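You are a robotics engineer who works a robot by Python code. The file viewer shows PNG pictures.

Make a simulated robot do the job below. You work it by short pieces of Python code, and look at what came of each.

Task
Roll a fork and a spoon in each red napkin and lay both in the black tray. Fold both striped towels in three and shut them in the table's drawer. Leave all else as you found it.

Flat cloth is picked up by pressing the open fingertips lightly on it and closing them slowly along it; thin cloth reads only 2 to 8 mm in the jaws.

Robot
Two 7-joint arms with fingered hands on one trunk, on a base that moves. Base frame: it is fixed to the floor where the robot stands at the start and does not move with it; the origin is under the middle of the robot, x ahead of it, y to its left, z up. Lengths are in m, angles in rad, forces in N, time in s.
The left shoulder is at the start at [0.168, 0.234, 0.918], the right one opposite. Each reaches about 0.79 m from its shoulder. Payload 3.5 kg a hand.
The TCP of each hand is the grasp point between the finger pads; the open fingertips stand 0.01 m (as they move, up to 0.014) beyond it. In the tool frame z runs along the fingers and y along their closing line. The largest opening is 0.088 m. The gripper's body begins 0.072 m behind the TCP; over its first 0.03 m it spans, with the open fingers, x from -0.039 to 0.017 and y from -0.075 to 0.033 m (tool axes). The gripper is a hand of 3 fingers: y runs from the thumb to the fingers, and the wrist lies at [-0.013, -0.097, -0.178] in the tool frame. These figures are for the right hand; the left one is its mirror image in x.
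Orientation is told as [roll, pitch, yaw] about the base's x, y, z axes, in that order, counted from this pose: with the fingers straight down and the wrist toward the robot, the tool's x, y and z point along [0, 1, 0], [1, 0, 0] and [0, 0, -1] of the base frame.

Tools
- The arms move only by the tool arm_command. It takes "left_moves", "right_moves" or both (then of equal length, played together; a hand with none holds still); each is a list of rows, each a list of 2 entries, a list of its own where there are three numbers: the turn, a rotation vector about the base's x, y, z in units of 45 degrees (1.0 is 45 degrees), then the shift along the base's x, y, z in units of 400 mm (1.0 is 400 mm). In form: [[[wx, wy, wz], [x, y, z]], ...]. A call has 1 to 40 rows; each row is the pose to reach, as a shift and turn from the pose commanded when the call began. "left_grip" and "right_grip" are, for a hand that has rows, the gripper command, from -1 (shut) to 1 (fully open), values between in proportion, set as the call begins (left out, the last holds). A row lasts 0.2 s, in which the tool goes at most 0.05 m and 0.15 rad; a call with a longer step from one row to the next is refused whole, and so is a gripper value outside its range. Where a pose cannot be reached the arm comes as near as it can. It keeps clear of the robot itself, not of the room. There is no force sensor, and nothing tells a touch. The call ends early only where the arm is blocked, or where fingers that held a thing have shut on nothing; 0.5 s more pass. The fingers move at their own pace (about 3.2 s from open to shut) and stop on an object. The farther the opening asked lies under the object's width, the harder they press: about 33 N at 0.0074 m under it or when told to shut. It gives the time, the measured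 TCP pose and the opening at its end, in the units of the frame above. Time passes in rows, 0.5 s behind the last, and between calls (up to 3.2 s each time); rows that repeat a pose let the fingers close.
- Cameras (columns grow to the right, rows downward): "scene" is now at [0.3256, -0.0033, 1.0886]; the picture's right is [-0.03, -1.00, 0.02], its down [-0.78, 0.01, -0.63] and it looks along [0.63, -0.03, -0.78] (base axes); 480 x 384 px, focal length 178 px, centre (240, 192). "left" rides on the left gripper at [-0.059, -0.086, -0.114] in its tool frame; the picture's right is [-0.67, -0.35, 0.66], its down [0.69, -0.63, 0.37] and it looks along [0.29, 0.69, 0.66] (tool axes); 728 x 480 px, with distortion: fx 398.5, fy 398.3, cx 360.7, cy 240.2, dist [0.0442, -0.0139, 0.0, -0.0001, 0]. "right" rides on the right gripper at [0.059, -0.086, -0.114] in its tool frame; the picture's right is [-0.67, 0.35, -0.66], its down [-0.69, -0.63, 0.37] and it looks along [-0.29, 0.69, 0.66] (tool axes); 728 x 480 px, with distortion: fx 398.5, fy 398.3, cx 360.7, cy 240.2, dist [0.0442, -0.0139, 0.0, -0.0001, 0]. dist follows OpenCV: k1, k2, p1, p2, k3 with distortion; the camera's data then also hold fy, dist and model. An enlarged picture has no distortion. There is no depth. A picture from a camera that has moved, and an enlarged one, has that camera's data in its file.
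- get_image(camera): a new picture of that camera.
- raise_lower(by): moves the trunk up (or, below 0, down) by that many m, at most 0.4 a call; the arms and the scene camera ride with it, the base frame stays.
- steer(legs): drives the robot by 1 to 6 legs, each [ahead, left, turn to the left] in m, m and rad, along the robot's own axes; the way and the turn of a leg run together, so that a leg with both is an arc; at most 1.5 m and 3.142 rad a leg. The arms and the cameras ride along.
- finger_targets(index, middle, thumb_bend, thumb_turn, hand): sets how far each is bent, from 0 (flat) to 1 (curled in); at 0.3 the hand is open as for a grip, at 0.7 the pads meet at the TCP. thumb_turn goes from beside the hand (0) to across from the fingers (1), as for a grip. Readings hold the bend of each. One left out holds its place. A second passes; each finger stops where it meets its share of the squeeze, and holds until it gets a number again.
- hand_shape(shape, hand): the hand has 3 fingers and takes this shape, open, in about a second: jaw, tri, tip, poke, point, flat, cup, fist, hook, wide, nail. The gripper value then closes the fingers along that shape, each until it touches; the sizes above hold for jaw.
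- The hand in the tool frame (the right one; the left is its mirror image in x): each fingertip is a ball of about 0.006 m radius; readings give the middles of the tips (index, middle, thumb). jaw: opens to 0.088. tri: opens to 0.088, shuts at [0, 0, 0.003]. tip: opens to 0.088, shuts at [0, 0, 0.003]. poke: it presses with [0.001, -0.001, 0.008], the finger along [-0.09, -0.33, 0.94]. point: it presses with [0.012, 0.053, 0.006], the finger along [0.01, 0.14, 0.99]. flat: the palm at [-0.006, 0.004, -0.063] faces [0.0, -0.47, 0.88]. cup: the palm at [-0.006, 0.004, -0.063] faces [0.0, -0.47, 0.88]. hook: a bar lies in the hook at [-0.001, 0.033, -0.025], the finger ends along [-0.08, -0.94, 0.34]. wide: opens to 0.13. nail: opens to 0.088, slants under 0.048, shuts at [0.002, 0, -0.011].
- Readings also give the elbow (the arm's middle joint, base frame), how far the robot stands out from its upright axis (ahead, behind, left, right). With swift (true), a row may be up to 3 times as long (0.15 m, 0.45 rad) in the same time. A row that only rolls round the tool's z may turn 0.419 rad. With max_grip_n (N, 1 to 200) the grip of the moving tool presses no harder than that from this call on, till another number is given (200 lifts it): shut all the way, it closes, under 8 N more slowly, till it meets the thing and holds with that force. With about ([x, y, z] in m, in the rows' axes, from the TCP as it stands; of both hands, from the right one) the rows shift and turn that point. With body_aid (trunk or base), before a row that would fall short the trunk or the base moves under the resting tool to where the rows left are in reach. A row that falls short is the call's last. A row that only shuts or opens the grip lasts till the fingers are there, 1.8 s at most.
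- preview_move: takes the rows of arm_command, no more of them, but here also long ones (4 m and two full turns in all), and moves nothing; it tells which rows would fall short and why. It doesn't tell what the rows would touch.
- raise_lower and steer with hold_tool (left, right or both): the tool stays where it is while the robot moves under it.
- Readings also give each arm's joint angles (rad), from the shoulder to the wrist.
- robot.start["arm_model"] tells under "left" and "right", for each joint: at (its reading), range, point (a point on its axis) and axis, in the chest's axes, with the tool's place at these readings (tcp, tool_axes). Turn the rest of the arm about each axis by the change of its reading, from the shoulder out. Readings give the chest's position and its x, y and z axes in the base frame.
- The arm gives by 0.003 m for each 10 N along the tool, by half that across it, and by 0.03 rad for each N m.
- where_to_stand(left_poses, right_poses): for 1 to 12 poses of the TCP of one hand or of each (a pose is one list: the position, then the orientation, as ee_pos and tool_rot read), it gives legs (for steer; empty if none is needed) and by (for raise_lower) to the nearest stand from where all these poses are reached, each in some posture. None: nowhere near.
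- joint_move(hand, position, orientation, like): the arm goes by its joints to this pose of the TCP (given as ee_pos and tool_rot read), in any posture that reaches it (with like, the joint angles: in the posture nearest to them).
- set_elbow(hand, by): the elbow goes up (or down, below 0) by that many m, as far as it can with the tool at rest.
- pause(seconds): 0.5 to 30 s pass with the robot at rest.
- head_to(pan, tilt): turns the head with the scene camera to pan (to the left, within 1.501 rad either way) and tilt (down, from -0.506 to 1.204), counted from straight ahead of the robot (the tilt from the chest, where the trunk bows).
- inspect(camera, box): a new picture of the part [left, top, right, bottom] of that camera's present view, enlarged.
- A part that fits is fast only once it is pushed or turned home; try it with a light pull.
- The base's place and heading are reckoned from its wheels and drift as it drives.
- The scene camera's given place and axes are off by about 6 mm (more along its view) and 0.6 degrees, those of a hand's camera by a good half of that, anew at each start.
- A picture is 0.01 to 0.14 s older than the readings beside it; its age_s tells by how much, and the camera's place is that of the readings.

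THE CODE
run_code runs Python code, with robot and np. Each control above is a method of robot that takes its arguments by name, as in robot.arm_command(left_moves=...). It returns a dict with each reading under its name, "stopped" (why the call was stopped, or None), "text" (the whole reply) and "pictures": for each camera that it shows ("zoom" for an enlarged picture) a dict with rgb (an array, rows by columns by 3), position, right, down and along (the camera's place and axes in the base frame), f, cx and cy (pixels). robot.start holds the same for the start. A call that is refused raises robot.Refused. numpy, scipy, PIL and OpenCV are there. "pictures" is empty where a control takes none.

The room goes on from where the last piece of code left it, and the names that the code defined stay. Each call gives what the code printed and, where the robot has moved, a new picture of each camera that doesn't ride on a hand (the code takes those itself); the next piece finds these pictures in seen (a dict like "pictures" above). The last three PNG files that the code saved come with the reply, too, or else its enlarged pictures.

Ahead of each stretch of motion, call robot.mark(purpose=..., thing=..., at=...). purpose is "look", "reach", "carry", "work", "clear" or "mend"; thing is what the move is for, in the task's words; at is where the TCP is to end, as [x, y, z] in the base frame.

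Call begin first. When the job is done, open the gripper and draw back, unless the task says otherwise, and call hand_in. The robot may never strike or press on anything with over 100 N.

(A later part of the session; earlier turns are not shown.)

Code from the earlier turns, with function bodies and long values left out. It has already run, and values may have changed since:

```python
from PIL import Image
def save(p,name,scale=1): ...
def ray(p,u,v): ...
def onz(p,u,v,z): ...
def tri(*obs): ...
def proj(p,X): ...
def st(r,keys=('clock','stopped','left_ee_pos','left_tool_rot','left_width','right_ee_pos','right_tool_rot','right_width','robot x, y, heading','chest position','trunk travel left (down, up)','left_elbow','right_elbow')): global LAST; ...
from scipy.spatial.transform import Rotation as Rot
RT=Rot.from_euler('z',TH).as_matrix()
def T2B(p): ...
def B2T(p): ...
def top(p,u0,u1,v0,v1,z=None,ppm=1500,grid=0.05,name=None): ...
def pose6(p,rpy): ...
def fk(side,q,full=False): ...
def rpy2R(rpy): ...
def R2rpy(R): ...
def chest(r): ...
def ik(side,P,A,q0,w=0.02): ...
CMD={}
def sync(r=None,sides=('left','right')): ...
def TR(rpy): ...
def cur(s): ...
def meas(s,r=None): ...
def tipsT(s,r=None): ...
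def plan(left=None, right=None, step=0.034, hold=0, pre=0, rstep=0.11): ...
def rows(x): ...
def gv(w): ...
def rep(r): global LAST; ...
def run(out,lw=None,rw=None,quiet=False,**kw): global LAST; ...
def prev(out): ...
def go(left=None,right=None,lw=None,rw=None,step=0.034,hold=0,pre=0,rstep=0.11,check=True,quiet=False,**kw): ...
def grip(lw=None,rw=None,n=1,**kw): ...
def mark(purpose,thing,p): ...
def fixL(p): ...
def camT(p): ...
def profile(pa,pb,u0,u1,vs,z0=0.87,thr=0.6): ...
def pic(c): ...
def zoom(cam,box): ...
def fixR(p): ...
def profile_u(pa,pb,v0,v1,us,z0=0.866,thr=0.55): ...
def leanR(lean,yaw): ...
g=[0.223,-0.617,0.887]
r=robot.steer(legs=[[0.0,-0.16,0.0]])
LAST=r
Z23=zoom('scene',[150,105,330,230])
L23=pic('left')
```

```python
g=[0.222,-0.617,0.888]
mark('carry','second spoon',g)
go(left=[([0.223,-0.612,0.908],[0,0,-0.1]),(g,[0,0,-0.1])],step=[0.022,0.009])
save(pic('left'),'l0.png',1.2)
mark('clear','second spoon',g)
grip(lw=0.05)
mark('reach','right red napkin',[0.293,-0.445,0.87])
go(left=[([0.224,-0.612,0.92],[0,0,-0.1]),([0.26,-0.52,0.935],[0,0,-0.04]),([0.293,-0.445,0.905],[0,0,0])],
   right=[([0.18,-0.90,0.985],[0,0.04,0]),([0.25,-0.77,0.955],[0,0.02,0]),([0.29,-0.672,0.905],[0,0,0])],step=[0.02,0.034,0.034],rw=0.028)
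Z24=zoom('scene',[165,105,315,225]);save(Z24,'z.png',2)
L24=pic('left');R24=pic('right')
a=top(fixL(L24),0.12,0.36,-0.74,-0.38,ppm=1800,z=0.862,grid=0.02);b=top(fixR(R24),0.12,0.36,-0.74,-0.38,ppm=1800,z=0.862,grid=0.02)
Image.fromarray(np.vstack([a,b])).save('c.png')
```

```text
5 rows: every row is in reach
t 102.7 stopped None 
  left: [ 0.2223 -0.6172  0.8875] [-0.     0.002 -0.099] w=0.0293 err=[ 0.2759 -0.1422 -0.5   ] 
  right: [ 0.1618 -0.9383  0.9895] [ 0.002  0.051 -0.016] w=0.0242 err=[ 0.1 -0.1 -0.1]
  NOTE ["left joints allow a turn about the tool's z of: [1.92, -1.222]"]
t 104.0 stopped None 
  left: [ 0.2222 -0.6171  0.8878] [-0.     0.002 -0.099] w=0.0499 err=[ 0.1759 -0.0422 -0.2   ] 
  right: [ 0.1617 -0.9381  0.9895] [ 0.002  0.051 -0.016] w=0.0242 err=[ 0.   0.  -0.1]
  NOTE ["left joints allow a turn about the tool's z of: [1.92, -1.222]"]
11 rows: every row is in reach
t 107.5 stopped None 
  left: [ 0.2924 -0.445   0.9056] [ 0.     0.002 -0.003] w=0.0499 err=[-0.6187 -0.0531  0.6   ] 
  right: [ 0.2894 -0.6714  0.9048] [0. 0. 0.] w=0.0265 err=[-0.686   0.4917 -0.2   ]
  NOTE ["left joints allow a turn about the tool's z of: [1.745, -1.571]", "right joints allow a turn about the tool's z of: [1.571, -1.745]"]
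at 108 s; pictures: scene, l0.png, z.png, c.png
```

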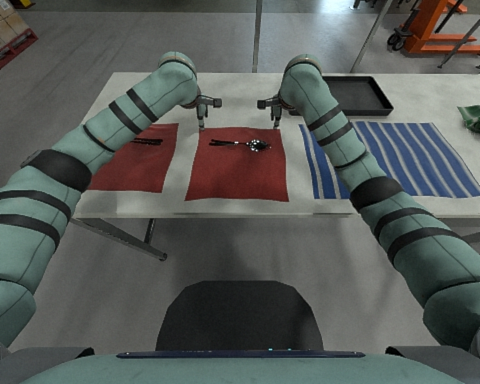

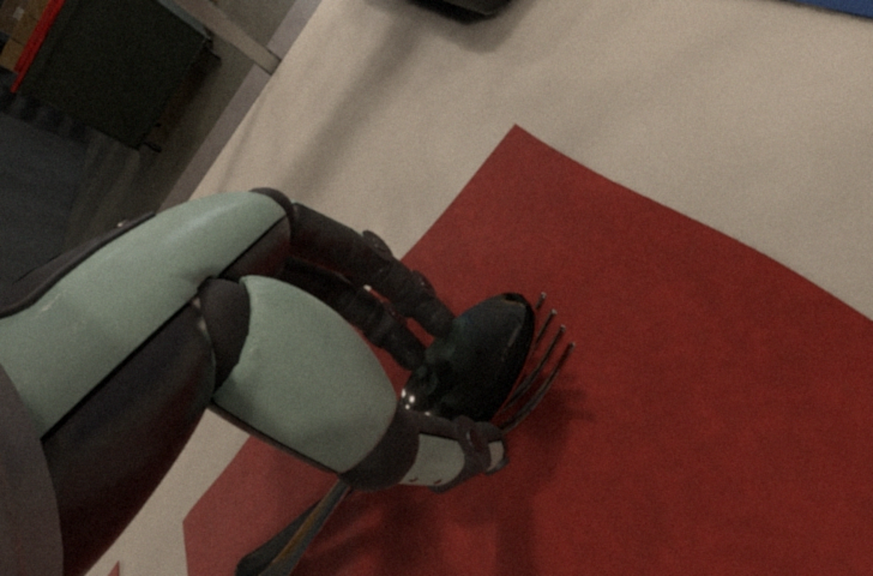

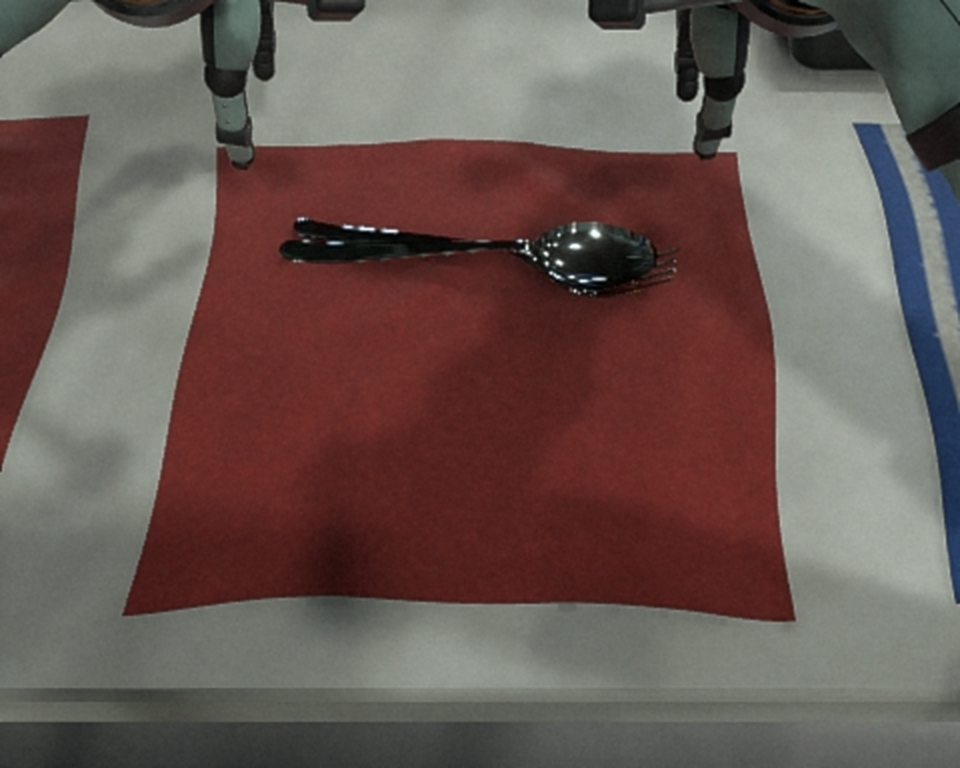

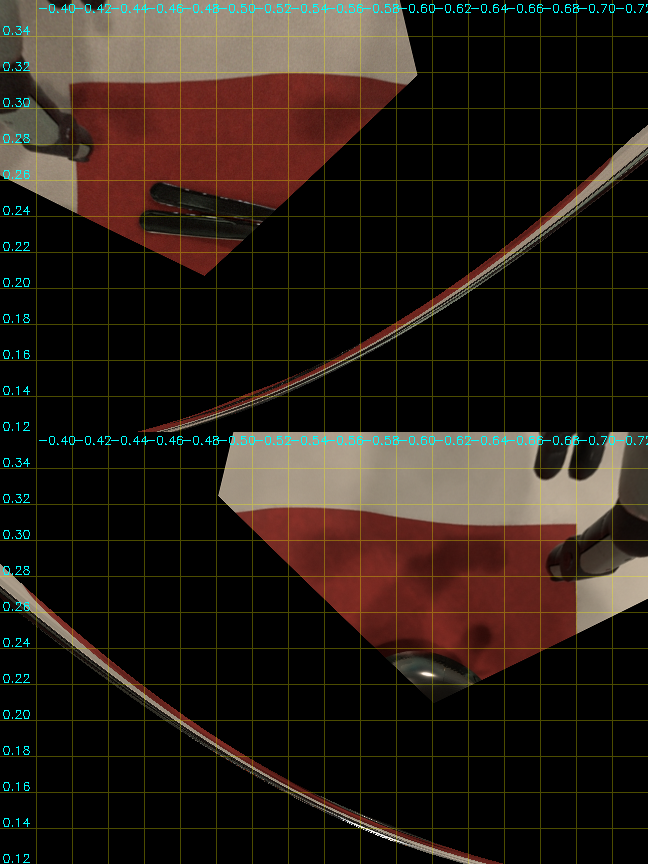

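```python
def Rh(yaw,tv=0.0,px=0.0,tu=0.0):
    # hand yawed by yaw, pitched by px about its own x, then tilted by tv about the table's v axis (+: top away from me) and tu about u
    return RT@Rot.from_euler('x',tu).as_matrix()@Rot.from_euler('y',tv).as_matrix()@rpy2R([0,px,yaw])
YW=0.96
gl=np.array([0.296,-0.440,0.8685]);gr=np.array([0.291,-0.679,0.869])
mark('reach','right red napkin',gl)
up=np.array([0,0,1.])
go(left=[(gl+0.018*up,Rh(-YW,px=-0.03)),(gl,Rh(-YW,px=-0.03))],right=[(gr+0.018*up,Rh(YW,px=-0.03)),(gr,Rh(YW,px=-0.03))],lw=0.026,rw=0.026,step=[0.02,0.007])
print(tipsT('left'),tipsT('right'))
save(pic('left'),'l.png');save(pic('right'),'r.png')
Z25=zoom('scene',[165,85,315,205]);save(Z25,'z.png',2)
```

```text
12 rows: every row is in reach
t 110.4 stopped None 
  left: [ 0.2949 -0.4402  0.8708] [-0.002 -0.031 -0.956] w=0.0257 err=[-1.0252 -0.3643  2.3   ] 
  right: [ 0.2899 -0.6785  0.8713] [-0.002 -0.03   0.962] w=0.0254 err=[-1.1827  0.3308  2.3   ]
  NOTE ["left joints allow a turn about the tool's z of: [0.698, -2.443]", "right joints allow a turn about the tool's z of: [2.443, -0.698]"]
[[ 0.3014 -0.4594  0.8689]
 [ 0.3141 -0.4499  0.8679]
 [ 0.2848 -0.4247  0.8673]] [[ 0.2967 -0.6595  0.8678]
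 [ 0.3081 -0.668   0.8691]
 [ 0.2789 -0.6937  0.8687]]
at 110 s; pictures: scene, l.png, r.png, z.png
```

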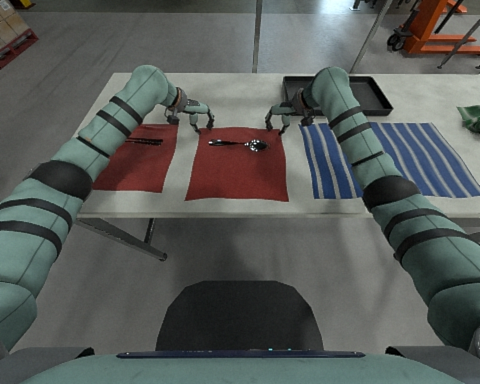

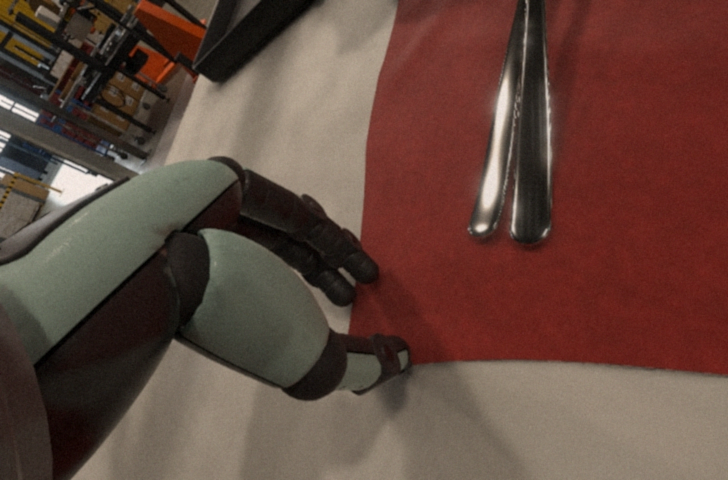

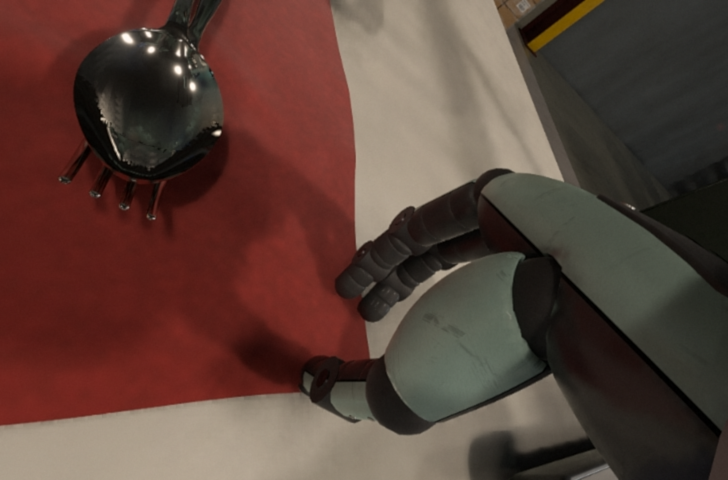

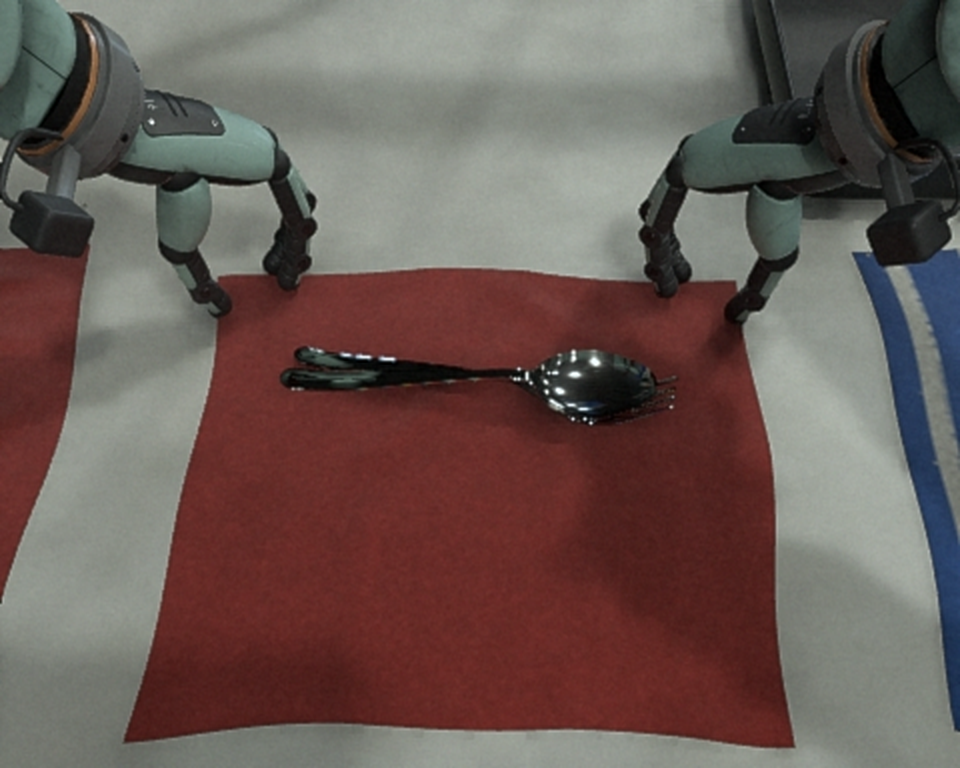

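```python
def ydir(s): return RT.T@CMD[s][1][:,1]
def pinch(sides,shift=0.008,n=6,force=15,dz=0.0):
    out={}
    for s in sides:
        y=CMD[s][1][:,1].copy();y[2]=0;y/=np.linalg.norm(y)
        sh=shift[s] if isinstance(shift,dict) else shift
        t=np.minimum(np.arange(1,n+2)/(n-1),1)
        out[s]=np.c_[np.zeros((n+1,3)),np.outer(t,y*sh+[0,0,dz])]
    r=run(out,0 if 'left' in sides else None,0 if 'right' in sides else None,max_grip_n=force)
    for s in sides: print(s,r[s+'_fingertips'],r[s+'_bend'])
    return r
mark('work','right red napkin',cur('left')[0])
pinch(['left','right'],dz=0.0005)
pl,pr=cur('left')[0],cur('right')[0]
go(left=[(pl+[-0.012,0,0.025],Rh(-YW,px=-0.03,tv=-0.1))],right=[(pr+[-0.012,0,0.025],Rh(YW,px=-0.03,tv=-0.1))],step=0.009)
save(pic('left'),'l.png');save(pic('right'),'r.png')
Z25=zoom('scene',[165,85,315,205]);save(Z25,'z.png',2)
```

```text
t 112.3 stopped None 
  left: [ 0.2998 -0.4468  0.8701] [-0.005 -0.031 -0.955] w=0.0 err=[-0.735  -0.3806  1.1   ] 
  right: [ 0.2946 -0.6723  0.8717] [-0.003 -0.028  0.962] w=0.0 err=[-0.9885 -0.006   2.2   ]
  NOTE ["left joints allow a turn about the tool's z of: [0.698, -2.443]", "right joints allow a turn about the tool's z of: [2.443, -0.698]"]
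left [[-0.0057, 0.0009, 0.0024], [0.0082, -0.0013, 0.0031], [0.001, -0.0008, 0.0026]] [0.7, 0.72, 0.7, 1.0]
right [[0.0047, 0.0022, 0.0028], [-0.0112, 0.0007, 0.0029], [0.0007, -0.0093, 0.0027]] [0.71, 0.71, 0.7, 1.0]
4 rows: every row is in reach
t 113.8 stopped None 
  left: [ 0.2883 -0.4463  0.8945] [ 0.082 -0.089 -0.967] w=0.0 err=[-0.3143  0.1964  0.5   ] 
  right: [ 0.2834 -0.672   0.8947] [-0.08  -0.086  0.965] w=0.0 err=[-0.2678  0.371   0.2   ]
  NOTE ["left joints allow a turn about the tool's z of: [1.047, -2.618]", "right joints allow a turn about the tool's z of: [2.793, -1.047]"]
at 115 s; pictures: scene, l.png, r.png, z.png
```

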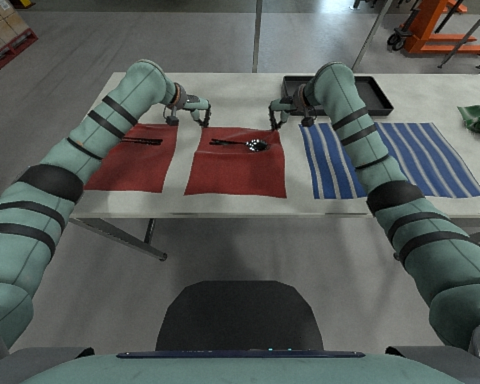

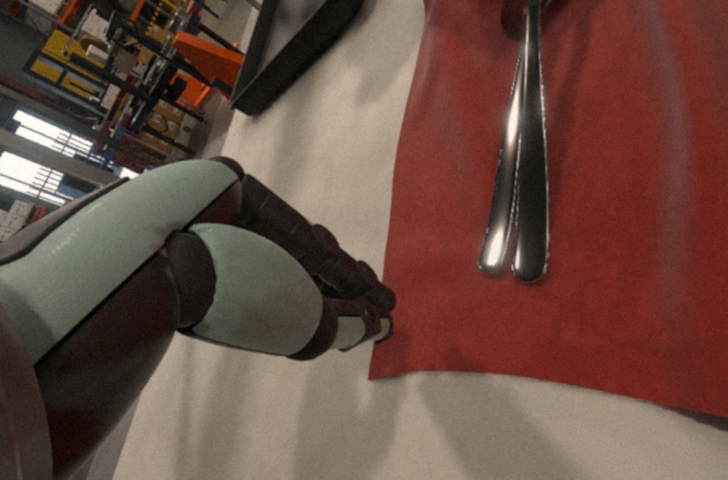

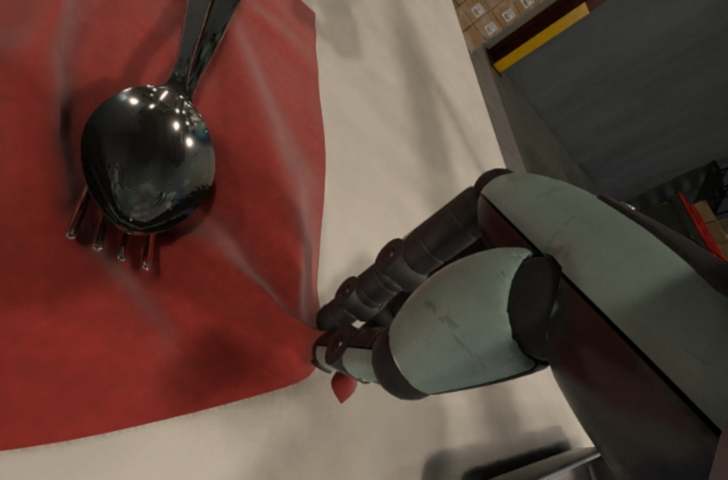

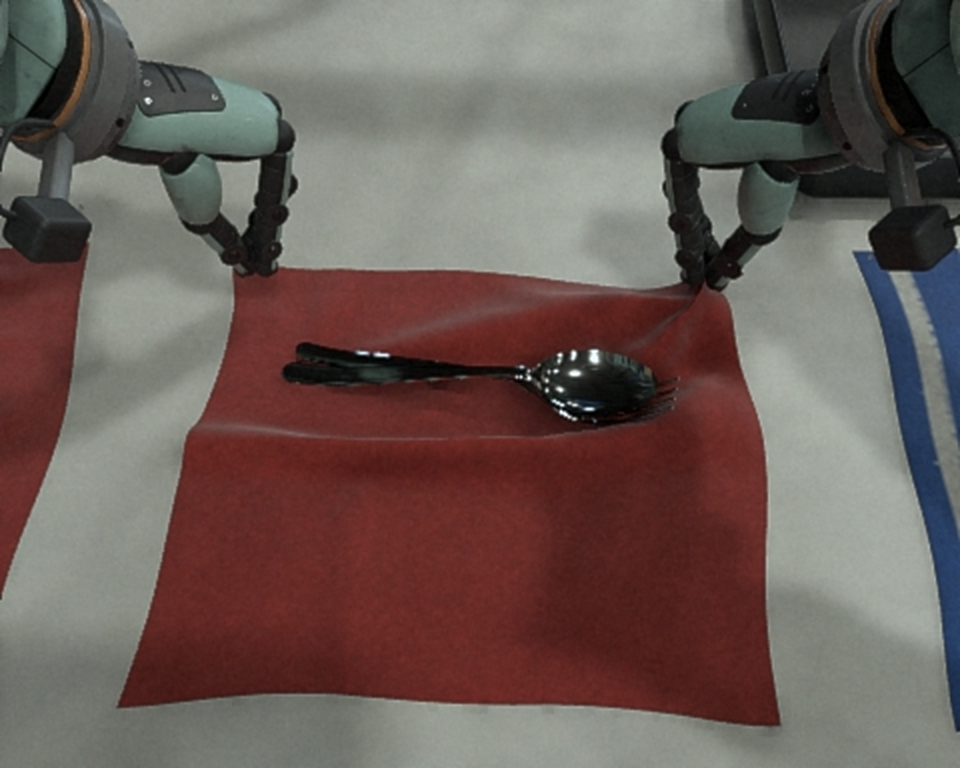

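```python
L26=pic('left')
top(fixL(L26),0.2,0.36,-0.58,-0.38,ppm=3500,z=0.862,grid=0.01,name='a.png')
print(LAST['left_fingertips'])
```

```text
[[-0.0057, 0.0009, 0.0024], [0.0102, 0.0013, 0.003], [0.0015, -0.0041, 0.003]]
at 118 s; pictures: a.png
```

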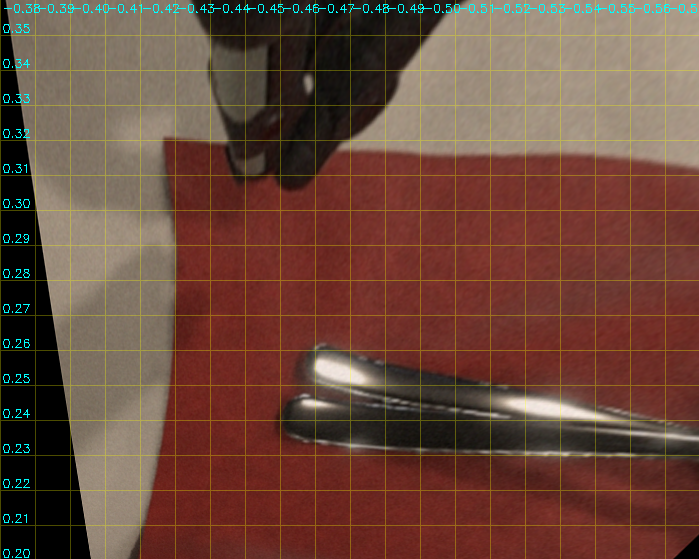

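```python
gl=np.array([0.296,-0.453,0.8672]);A=Rh(-YW,px=0.035,tv=-0.06)
mark('mend','right red napkin',gl)
go(left=[(gl+0.014*up,A),(gl,A)],lw=0.03,step=[0.006,0.006],hold=1)
print(tipsT('left'))
pinch(['left'],shift=0.006)
pl=cur('left')[0]
mark('work','right red napkin',pl+[-0.012,0,0.027])
go(left=[(pl+[-0.014,0.003,0.027],Rh(-YW,px=0,tv=-0.1))],step=0.009)
save(pic('left'),'l.png');save(pic('right'),'r.png')
Z25=zoom('scene',[165,85,315,205]);save(Z25,'z.png',2)
```

```text
7 rows: every row is in reach
t 119.8 stopped None 
  left: [ 0.2956 -0.4539  0.8706] [ 0.051 -0.003 -0.958] w=0.03 err=[-0.3169 -0.9502  3.4   ] 
  right: [ 0.2822 -0.6722  0.8947] [-0.08  -0.086  0.965] w=0.0 err=[-1.3678  0.071   0.2   ]
  NOTE ["left joints allow a turn about the tool's z of: [0.698, -2.443]"]
[[ 0.3047 -0.4741  0.866 ]
 [ 0.3153 -0.4659  0.8678]
 [ 0.2824 -0.4355  0.8678]]
t 121.8 stopped None 
  left: [ 0.299  -0.4587  0.8706] [ 0.051  0.    -0.96 ] w=0.0 err=[-0.3032 -0.8658  3.4   ] 
  right: [ 0.2823 -0.672   0.8949] [-0.08  -0.086  0.965] w=0.0 err=[-1.3678  0.271   0.4   ]
  NOTE ["left joints allow a turn about the tool's z of: [0.698, -2.269]"]
left [[-0.0059, 0.001, 0.0034], [0.0081, -0.0007, 0.0039], [0.0, -0.0071, 0.0034]] [0.7, 0.71, 0.7, 1.0]
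4 rows: every row is in reach
t 123.1 stopped None 
  left: [ 0.2851 -0.4552  0.8949] [ 0.08  -0.059 -0.96 ] w=0.0 err=[-0.3514 -0.3396  0.7   ] 
  right: [ 0.2828 -0.6719  0.8948] [-0.08  -0.086  0.965] w=0.0 err=[-0.8678  0.471   0.3   ]
  NOTE ["left joints allow a turn about the tool's z of: [1.047, -2.618]"]
at 123 s; pictures: scene, l.png, r.png, z.png
```

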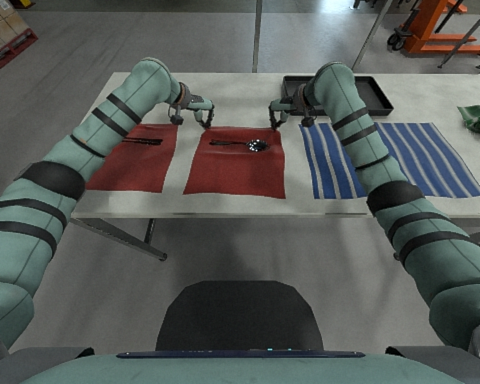

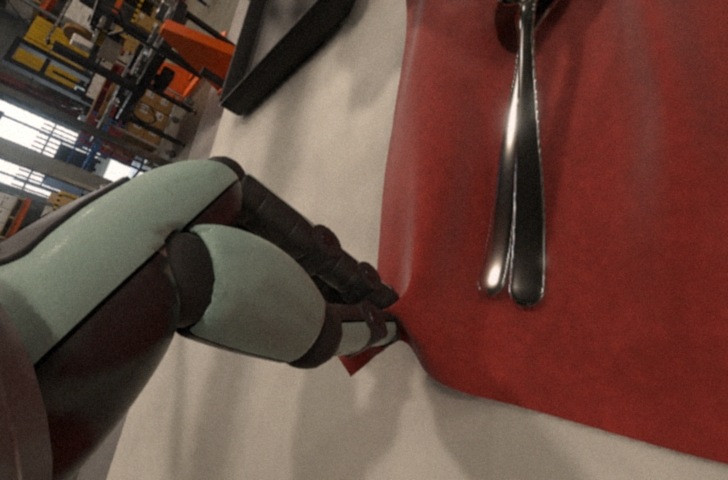

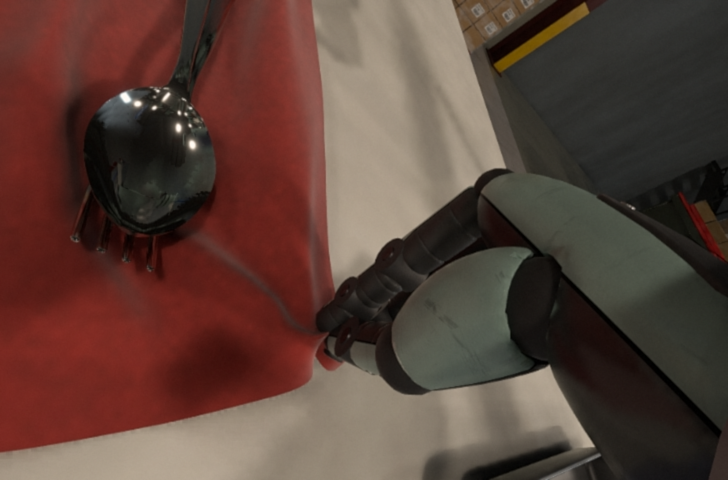

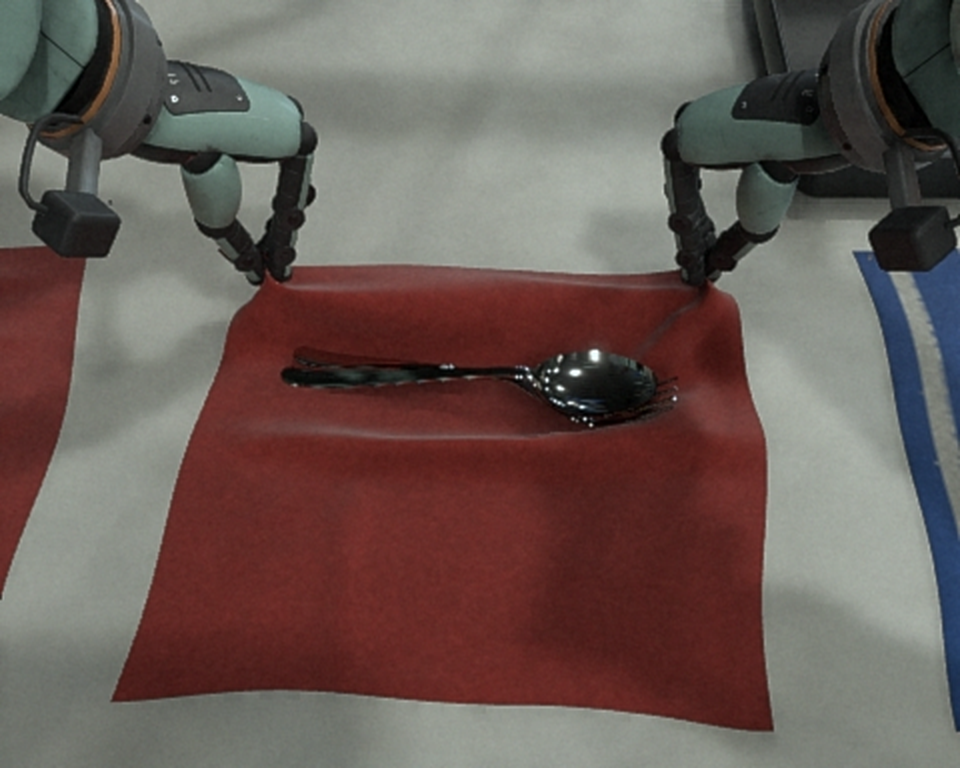

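```python
vl,vr=-0.453,-0.673
mark('work','right red napkin',[0.212,vl,0.886])
def both(keysL,keysR,**kw): return go(left=keysL,right=keysR,**kw)
both([([0.262,vl,0.906],Rh(-YW,tv=-0.25)),([0.235,vl,0.903],Rh(-YW,tv=-0.45)),([0.214,vl,0.888],Rh(-YW,tv=-0.6))],
     [([0.256,vr,0.910],Rh(YW,tv=-0.25)),([0.228,vr,0.909],Rh(YW,tv=-0.45)),([0.205,vr,0.892],Rh(YW,tv=-0.6))],step=0.012,rstep=0.08)
save(pic('left'),'l.png');save(pic('right'),'r.png')
Z26=zoom('scene',[165,95,315,215]);save(Z26,'z.png',2)
```

```text
8 rows: every row is in reach
t 125.2 stopped None 
  left: [ 0.2131 -0.4531  0.8881] [ 0.51  -0.33  -1.045] w=0.0 err=[-0.8585 -0.241   0.1   ] 
  right: [ 0.2041 -0.6722  0.8924] [-0.508 -0.33   1.044] w=0.0 err=[-0.9622  0.7386  0.4   ]
  NOTE ["left joints allow a turn about the tool's z of: [5.236, -1.571]", "right joints allow a turn about the tool's z of: [1.047, -5.236]"]
at 126 s; pictures: scene, l.png, r.png, z.png
```

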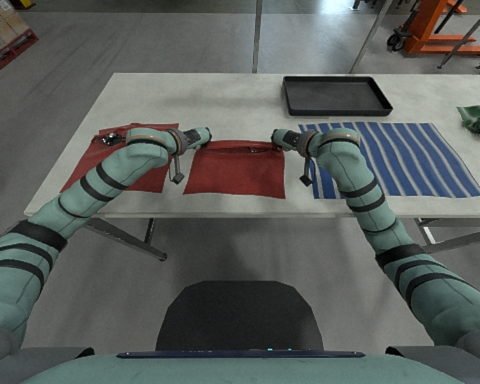

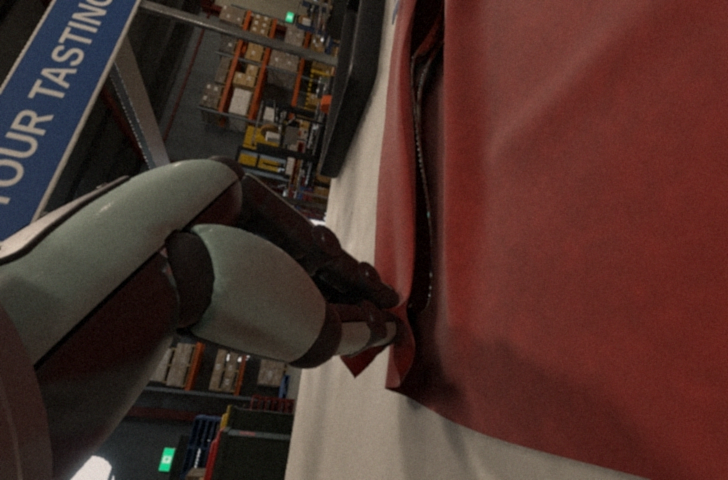

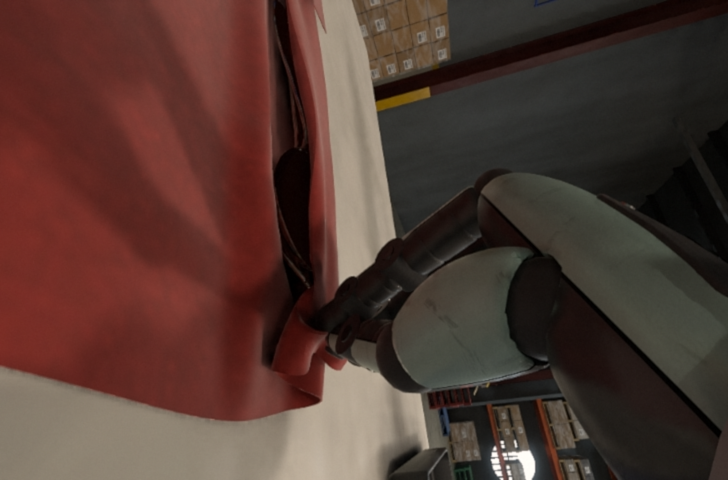

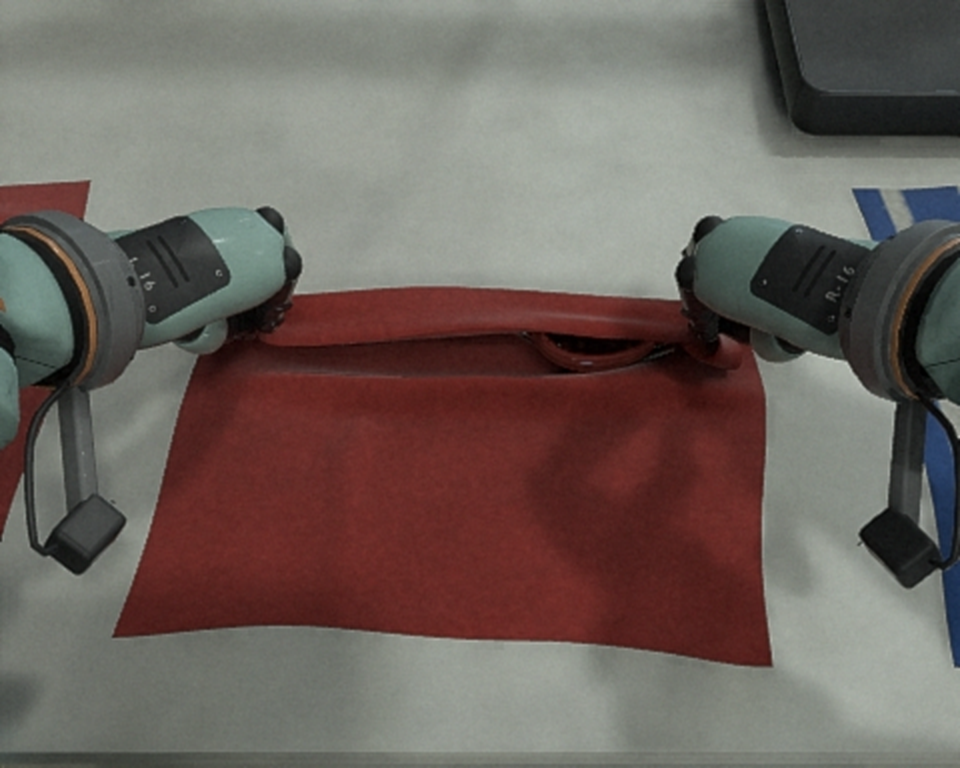

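```python
mark('work','right red napkin',[0.192,vl,0.880])
both([([0.192,vl+0.002,0.880],Rh(-YW,tv=-0.65))],[([0.183,vr-0.002,0.883],Rh(YW,tv=-0.65))],step=0.007)
Z26=zoom('scene',[165,95,315,215]);save(Z26,'z0.png',2)
mark('clear','right red napkin',[0.192,vl,0.880])
grip(lw=0.022,rw=0.022)
save(pic('right'),'r.png')
Z26=zoom('scene',[165,95,315,215]);save(Z26,'z.png',2)
```

```text
4 rows: every row is in reach
t 127.4 stopped None 
  left: [ 0.1909 -0.4516  0.8805] [ 0.55  -0.358 -1.059] w=0.0 err=[-1.0743 -0.7033  0.5   ] 
  right: [ 0.1818 -0.6738  0.8842] [-0.553 -0.358  1.06 ] w=0.0 err=[-1.337   1.0498  1.2   ]
  NOTE ["left joints allow a turn about the tool's z of: [5.411, -1.396]", "right joints allow a turn about the tool's z of: [0.873, -5.411]"]
t 128.6 stopped None 
  left: [ 0.1915 -0.451   0.8806] [ 0.552 -0.356 -1.059] w=0.0238 err=[-0.4743 -0.1033  0.6   ] 
  right: [ 0.182  -0.6749  0.8834] [-0.553 -0.356  1.06 ] w=0.0199 err=[-1.037  -0.0502  0.4   ]
  NOTE ["left joints allow a turn about the tool's z of: [5.411, -1.396]", "right joints allow a turn about the tool's z of: [0.873, -5.411]"]
at 129 s; pictures: scene, z0.png, r.png, z.png
```

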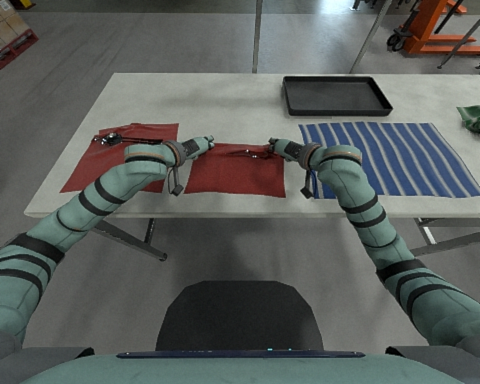

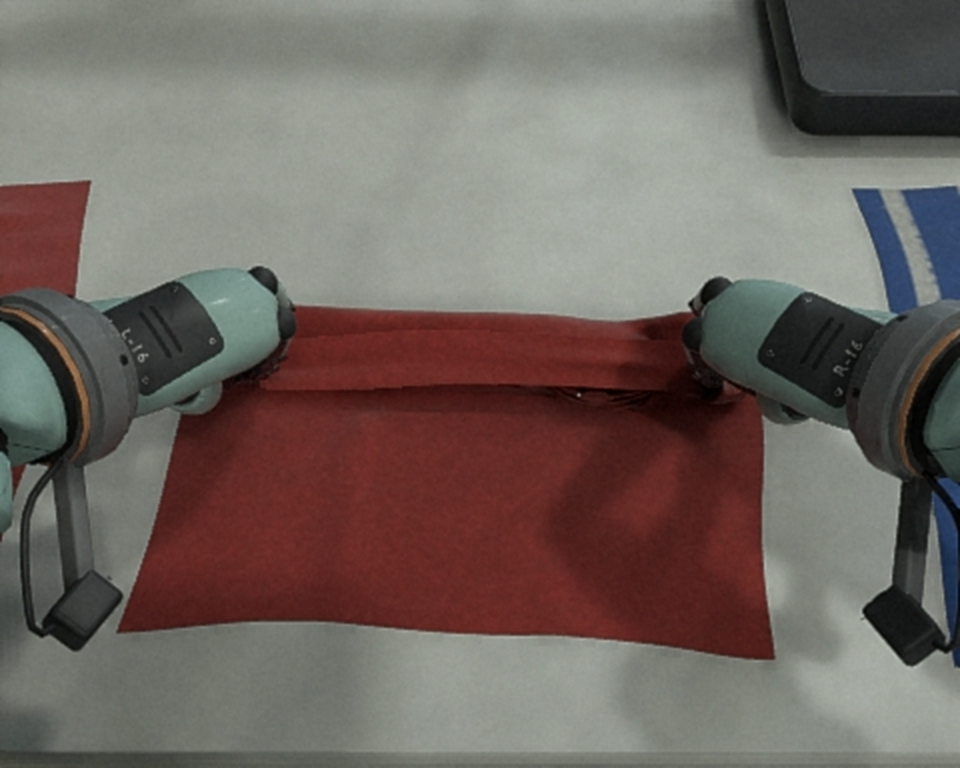

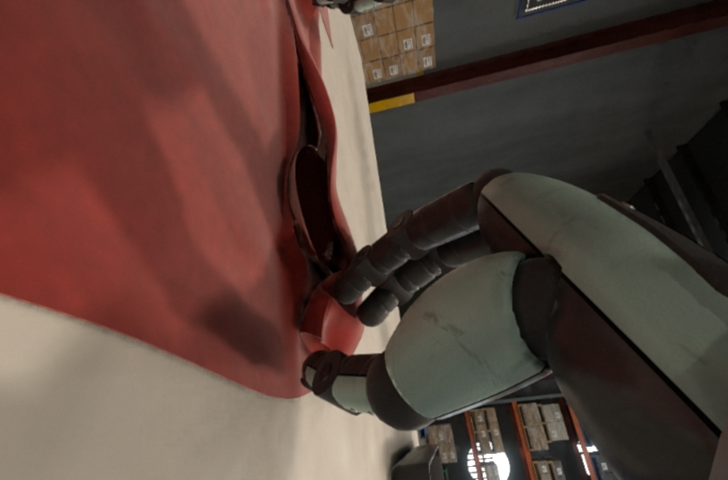

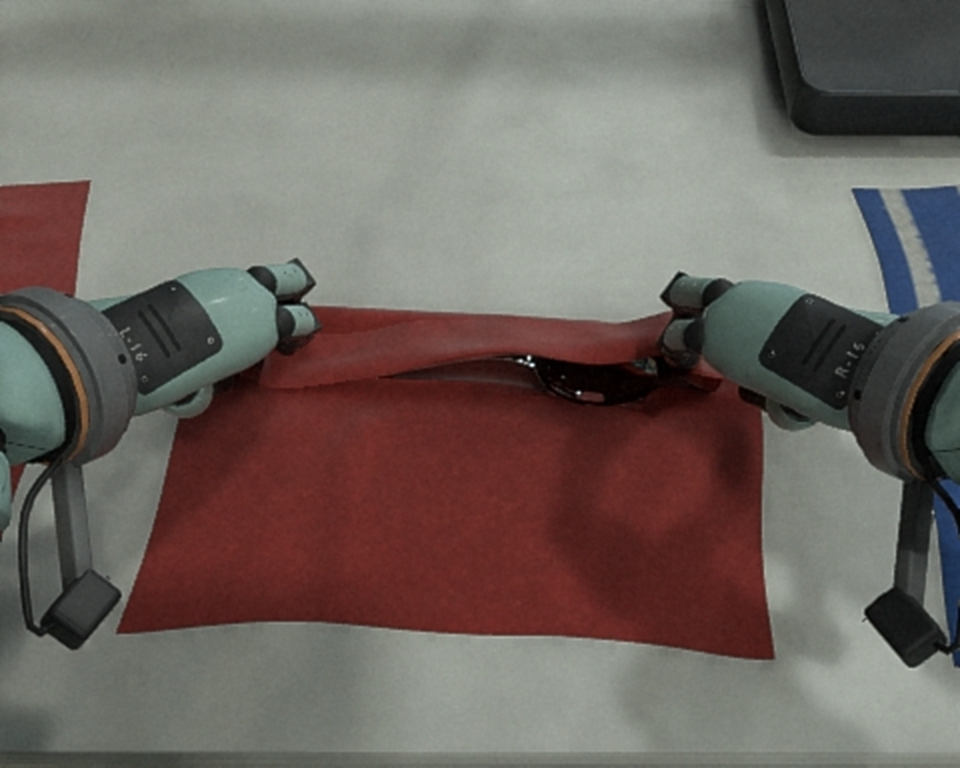

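```python
mark('clear','right red napkin',[0.08,-0.44,0.92])
both([([0.165,-0.45,0.892],Rh(-YW,tv=-0.6)),([0.085,-0.435,0.92],Rh(-1.3,tv=-0.15))],[([0.156,-0.676,0.895],Rh(YW,tv=-0.6)),([0.075,-0.675,0.92],Rh(1.3,tv=-0.15))],step=[0.012,0.03])
save(pic('left'),'l.png');save(pic('right'),'r.png')
Z27=zoom('scene',[175,105,305,209]);save(Z27,'z.png',2)
```

```text
8 rows: every row is in reach
t 130.7 stopped None 
  left: [ 0.0847 -0.4353  0.9208] [ 0.143 -0.04  -1.304] w=0.0238 err=[-0.2451 -0.3197  0.8   ] 
  right: [ 0.0744 -0.6749  0.9205] [-0.148 -0.038  1.299] w=0.0199 err=[-0.6504  0.0425  0.5   ]
  NOTE ["left joints allow a turn about the tool's z of: [4.538, -1.571]", "right joints allow a turn about the tool's z of: [1.222, -4.538]"]
at 131 s; pictures: scene, l.png, r.png, z.png
```

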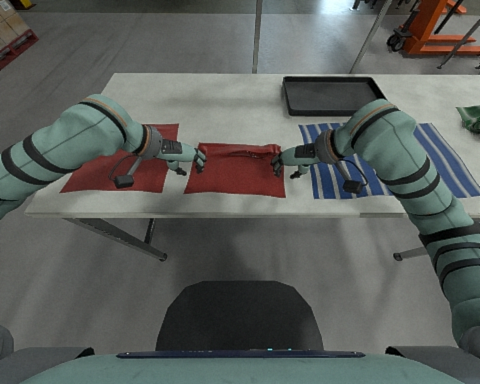

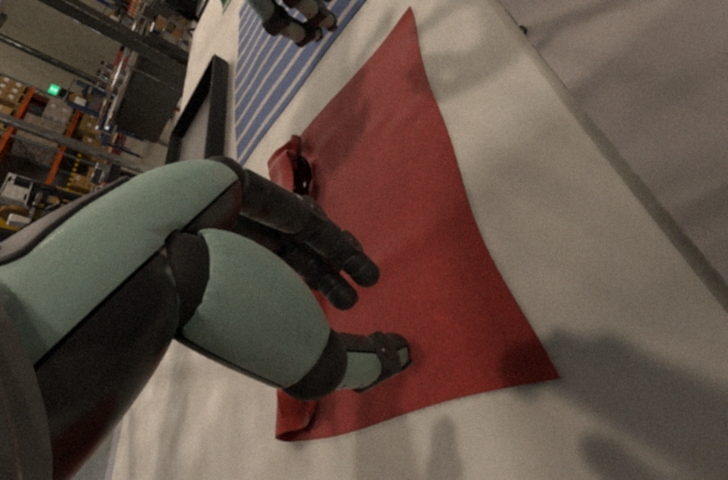

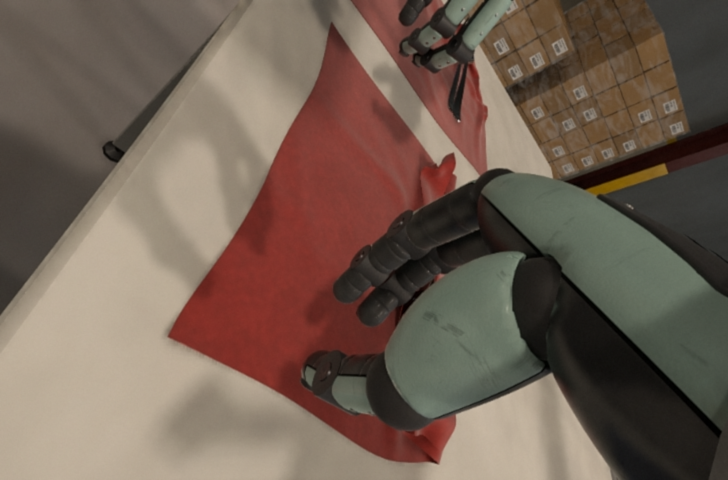

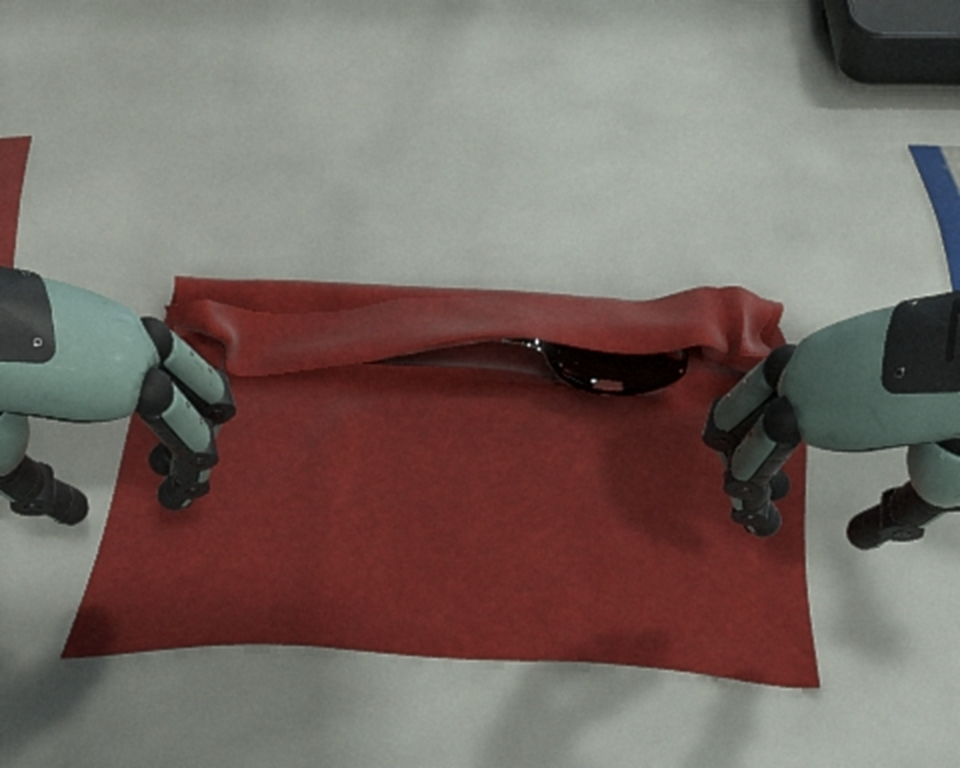

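```python
Z28=zoom('scene',[195,125,290,201]);save(Z28,'z.png',2)
top(Z27,0.0,0.3,-0.74,-0.38,ppm=3000,z=0.862,grid=0.02,name='a.png')
save(zoom('left',[220,100,380,230]),'l.png',1.2)
```

```text
at 131 s; pictures: z.png, a.png, l.png
```

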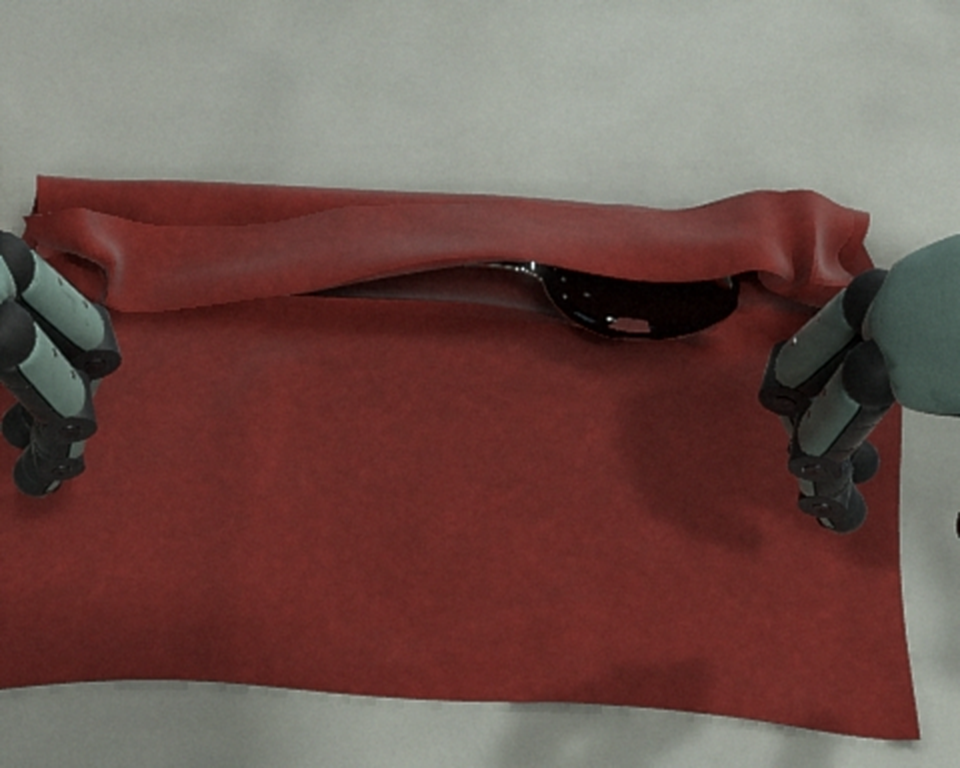

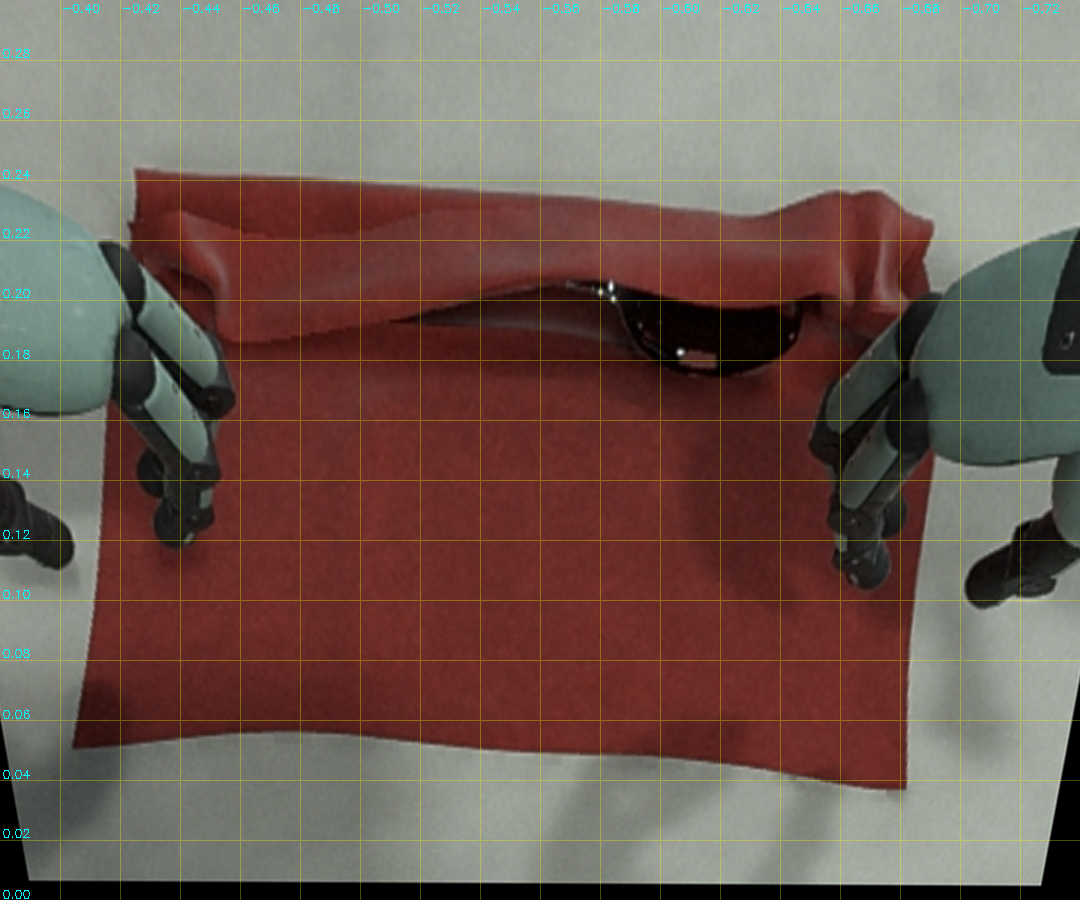

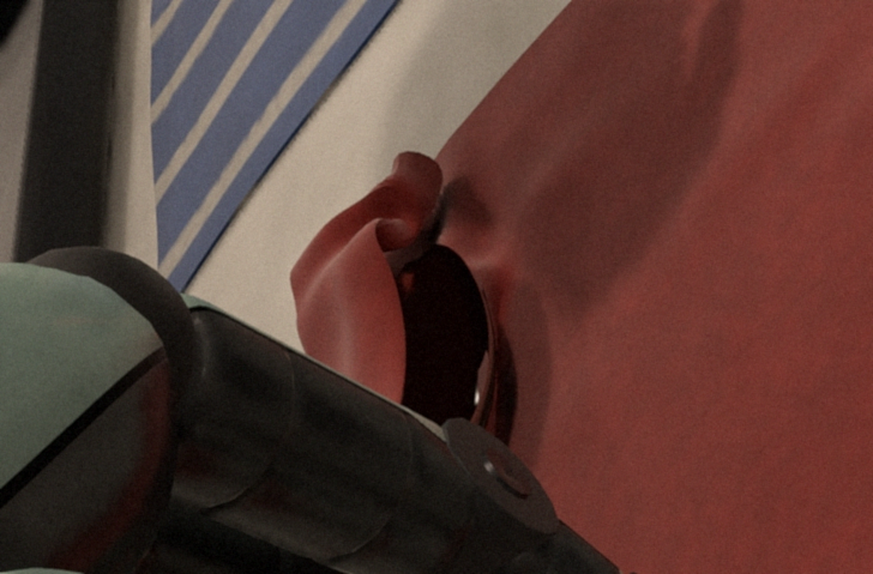

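```python
L28=pic('left');R28=pic('right')
l28,r28=fixL(L28),fixR(R28)
print('left corner',B2T(onz(l28,559,378,0.862)),tri((l28,559,378),(r28,332,23))[0].round(4),B2T(tri((l28,559,378),(r28,332,23))[0]))
print('right corner',B2T(onz(r28,168,335,0.862)),B2T(tri((l28,411,7),(r28,168,335))[0]))
gl=np.array([0.069,-0.434,0.8675]);gr=np.array([0.056,-0.655,0.8675])
AL=Rh(-1.53,tv=-0.06);AR=Rh(1.53,tv=-0.04)
mark('reach','right red napkin',gl)
both([(gl+0.016*up,AL),(gl,AL)],[(gr+0.016*up,AR),(gr,AR)],lw=0.03,rw=0.03,step=[0.018,0.006])
print(tipsT('left'),tipsT('right'))
save(pic('left'),'l.png');save(pic('right'),'r.png')
```

```text
left corner [ 0.0512 -0.4041  0.862 ] [0.558  0.963  0.8626] [ 0.0504 -0.4039  0.8626]
right corner [ 0.0369 -0.6863  0.862 ] [ 0.0367 -0.686   0.8611]
6 rows: every row is in reach
t 132.3 stopped None 
  left: [ 0.068  -0.4347  0.8701] [ 0.058 -0.007 -1.527] w=0.0304 err=[-0.9361 -0.7772  2.6   ] 
  right: [ 0.0547 -0.6543  0.871 ] [-0.044 -0.007  1.529] w=0.0281 err=[-1.381   0.5548  3.5   ]
  NOTE ["left joints allow a turn about the tool's z of: [4.189, -1.745]", "right joints allow a turn about the tool's z of: [1.571, -4.363]"]
[[ 0.0647 -0.4547  0.867 ]
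 [ 0.0792 -0.4552  0.8673]
 [ 0.067  -0.4138  0.8681]] [[ 0.0508 -0.6331  0.8666]
 [ 0.0643 -0.6337  0.8666]
 [ 0.0542 -0.6756  0.8688]]
at 132 s; pictures: scene, l.png, r.png
```

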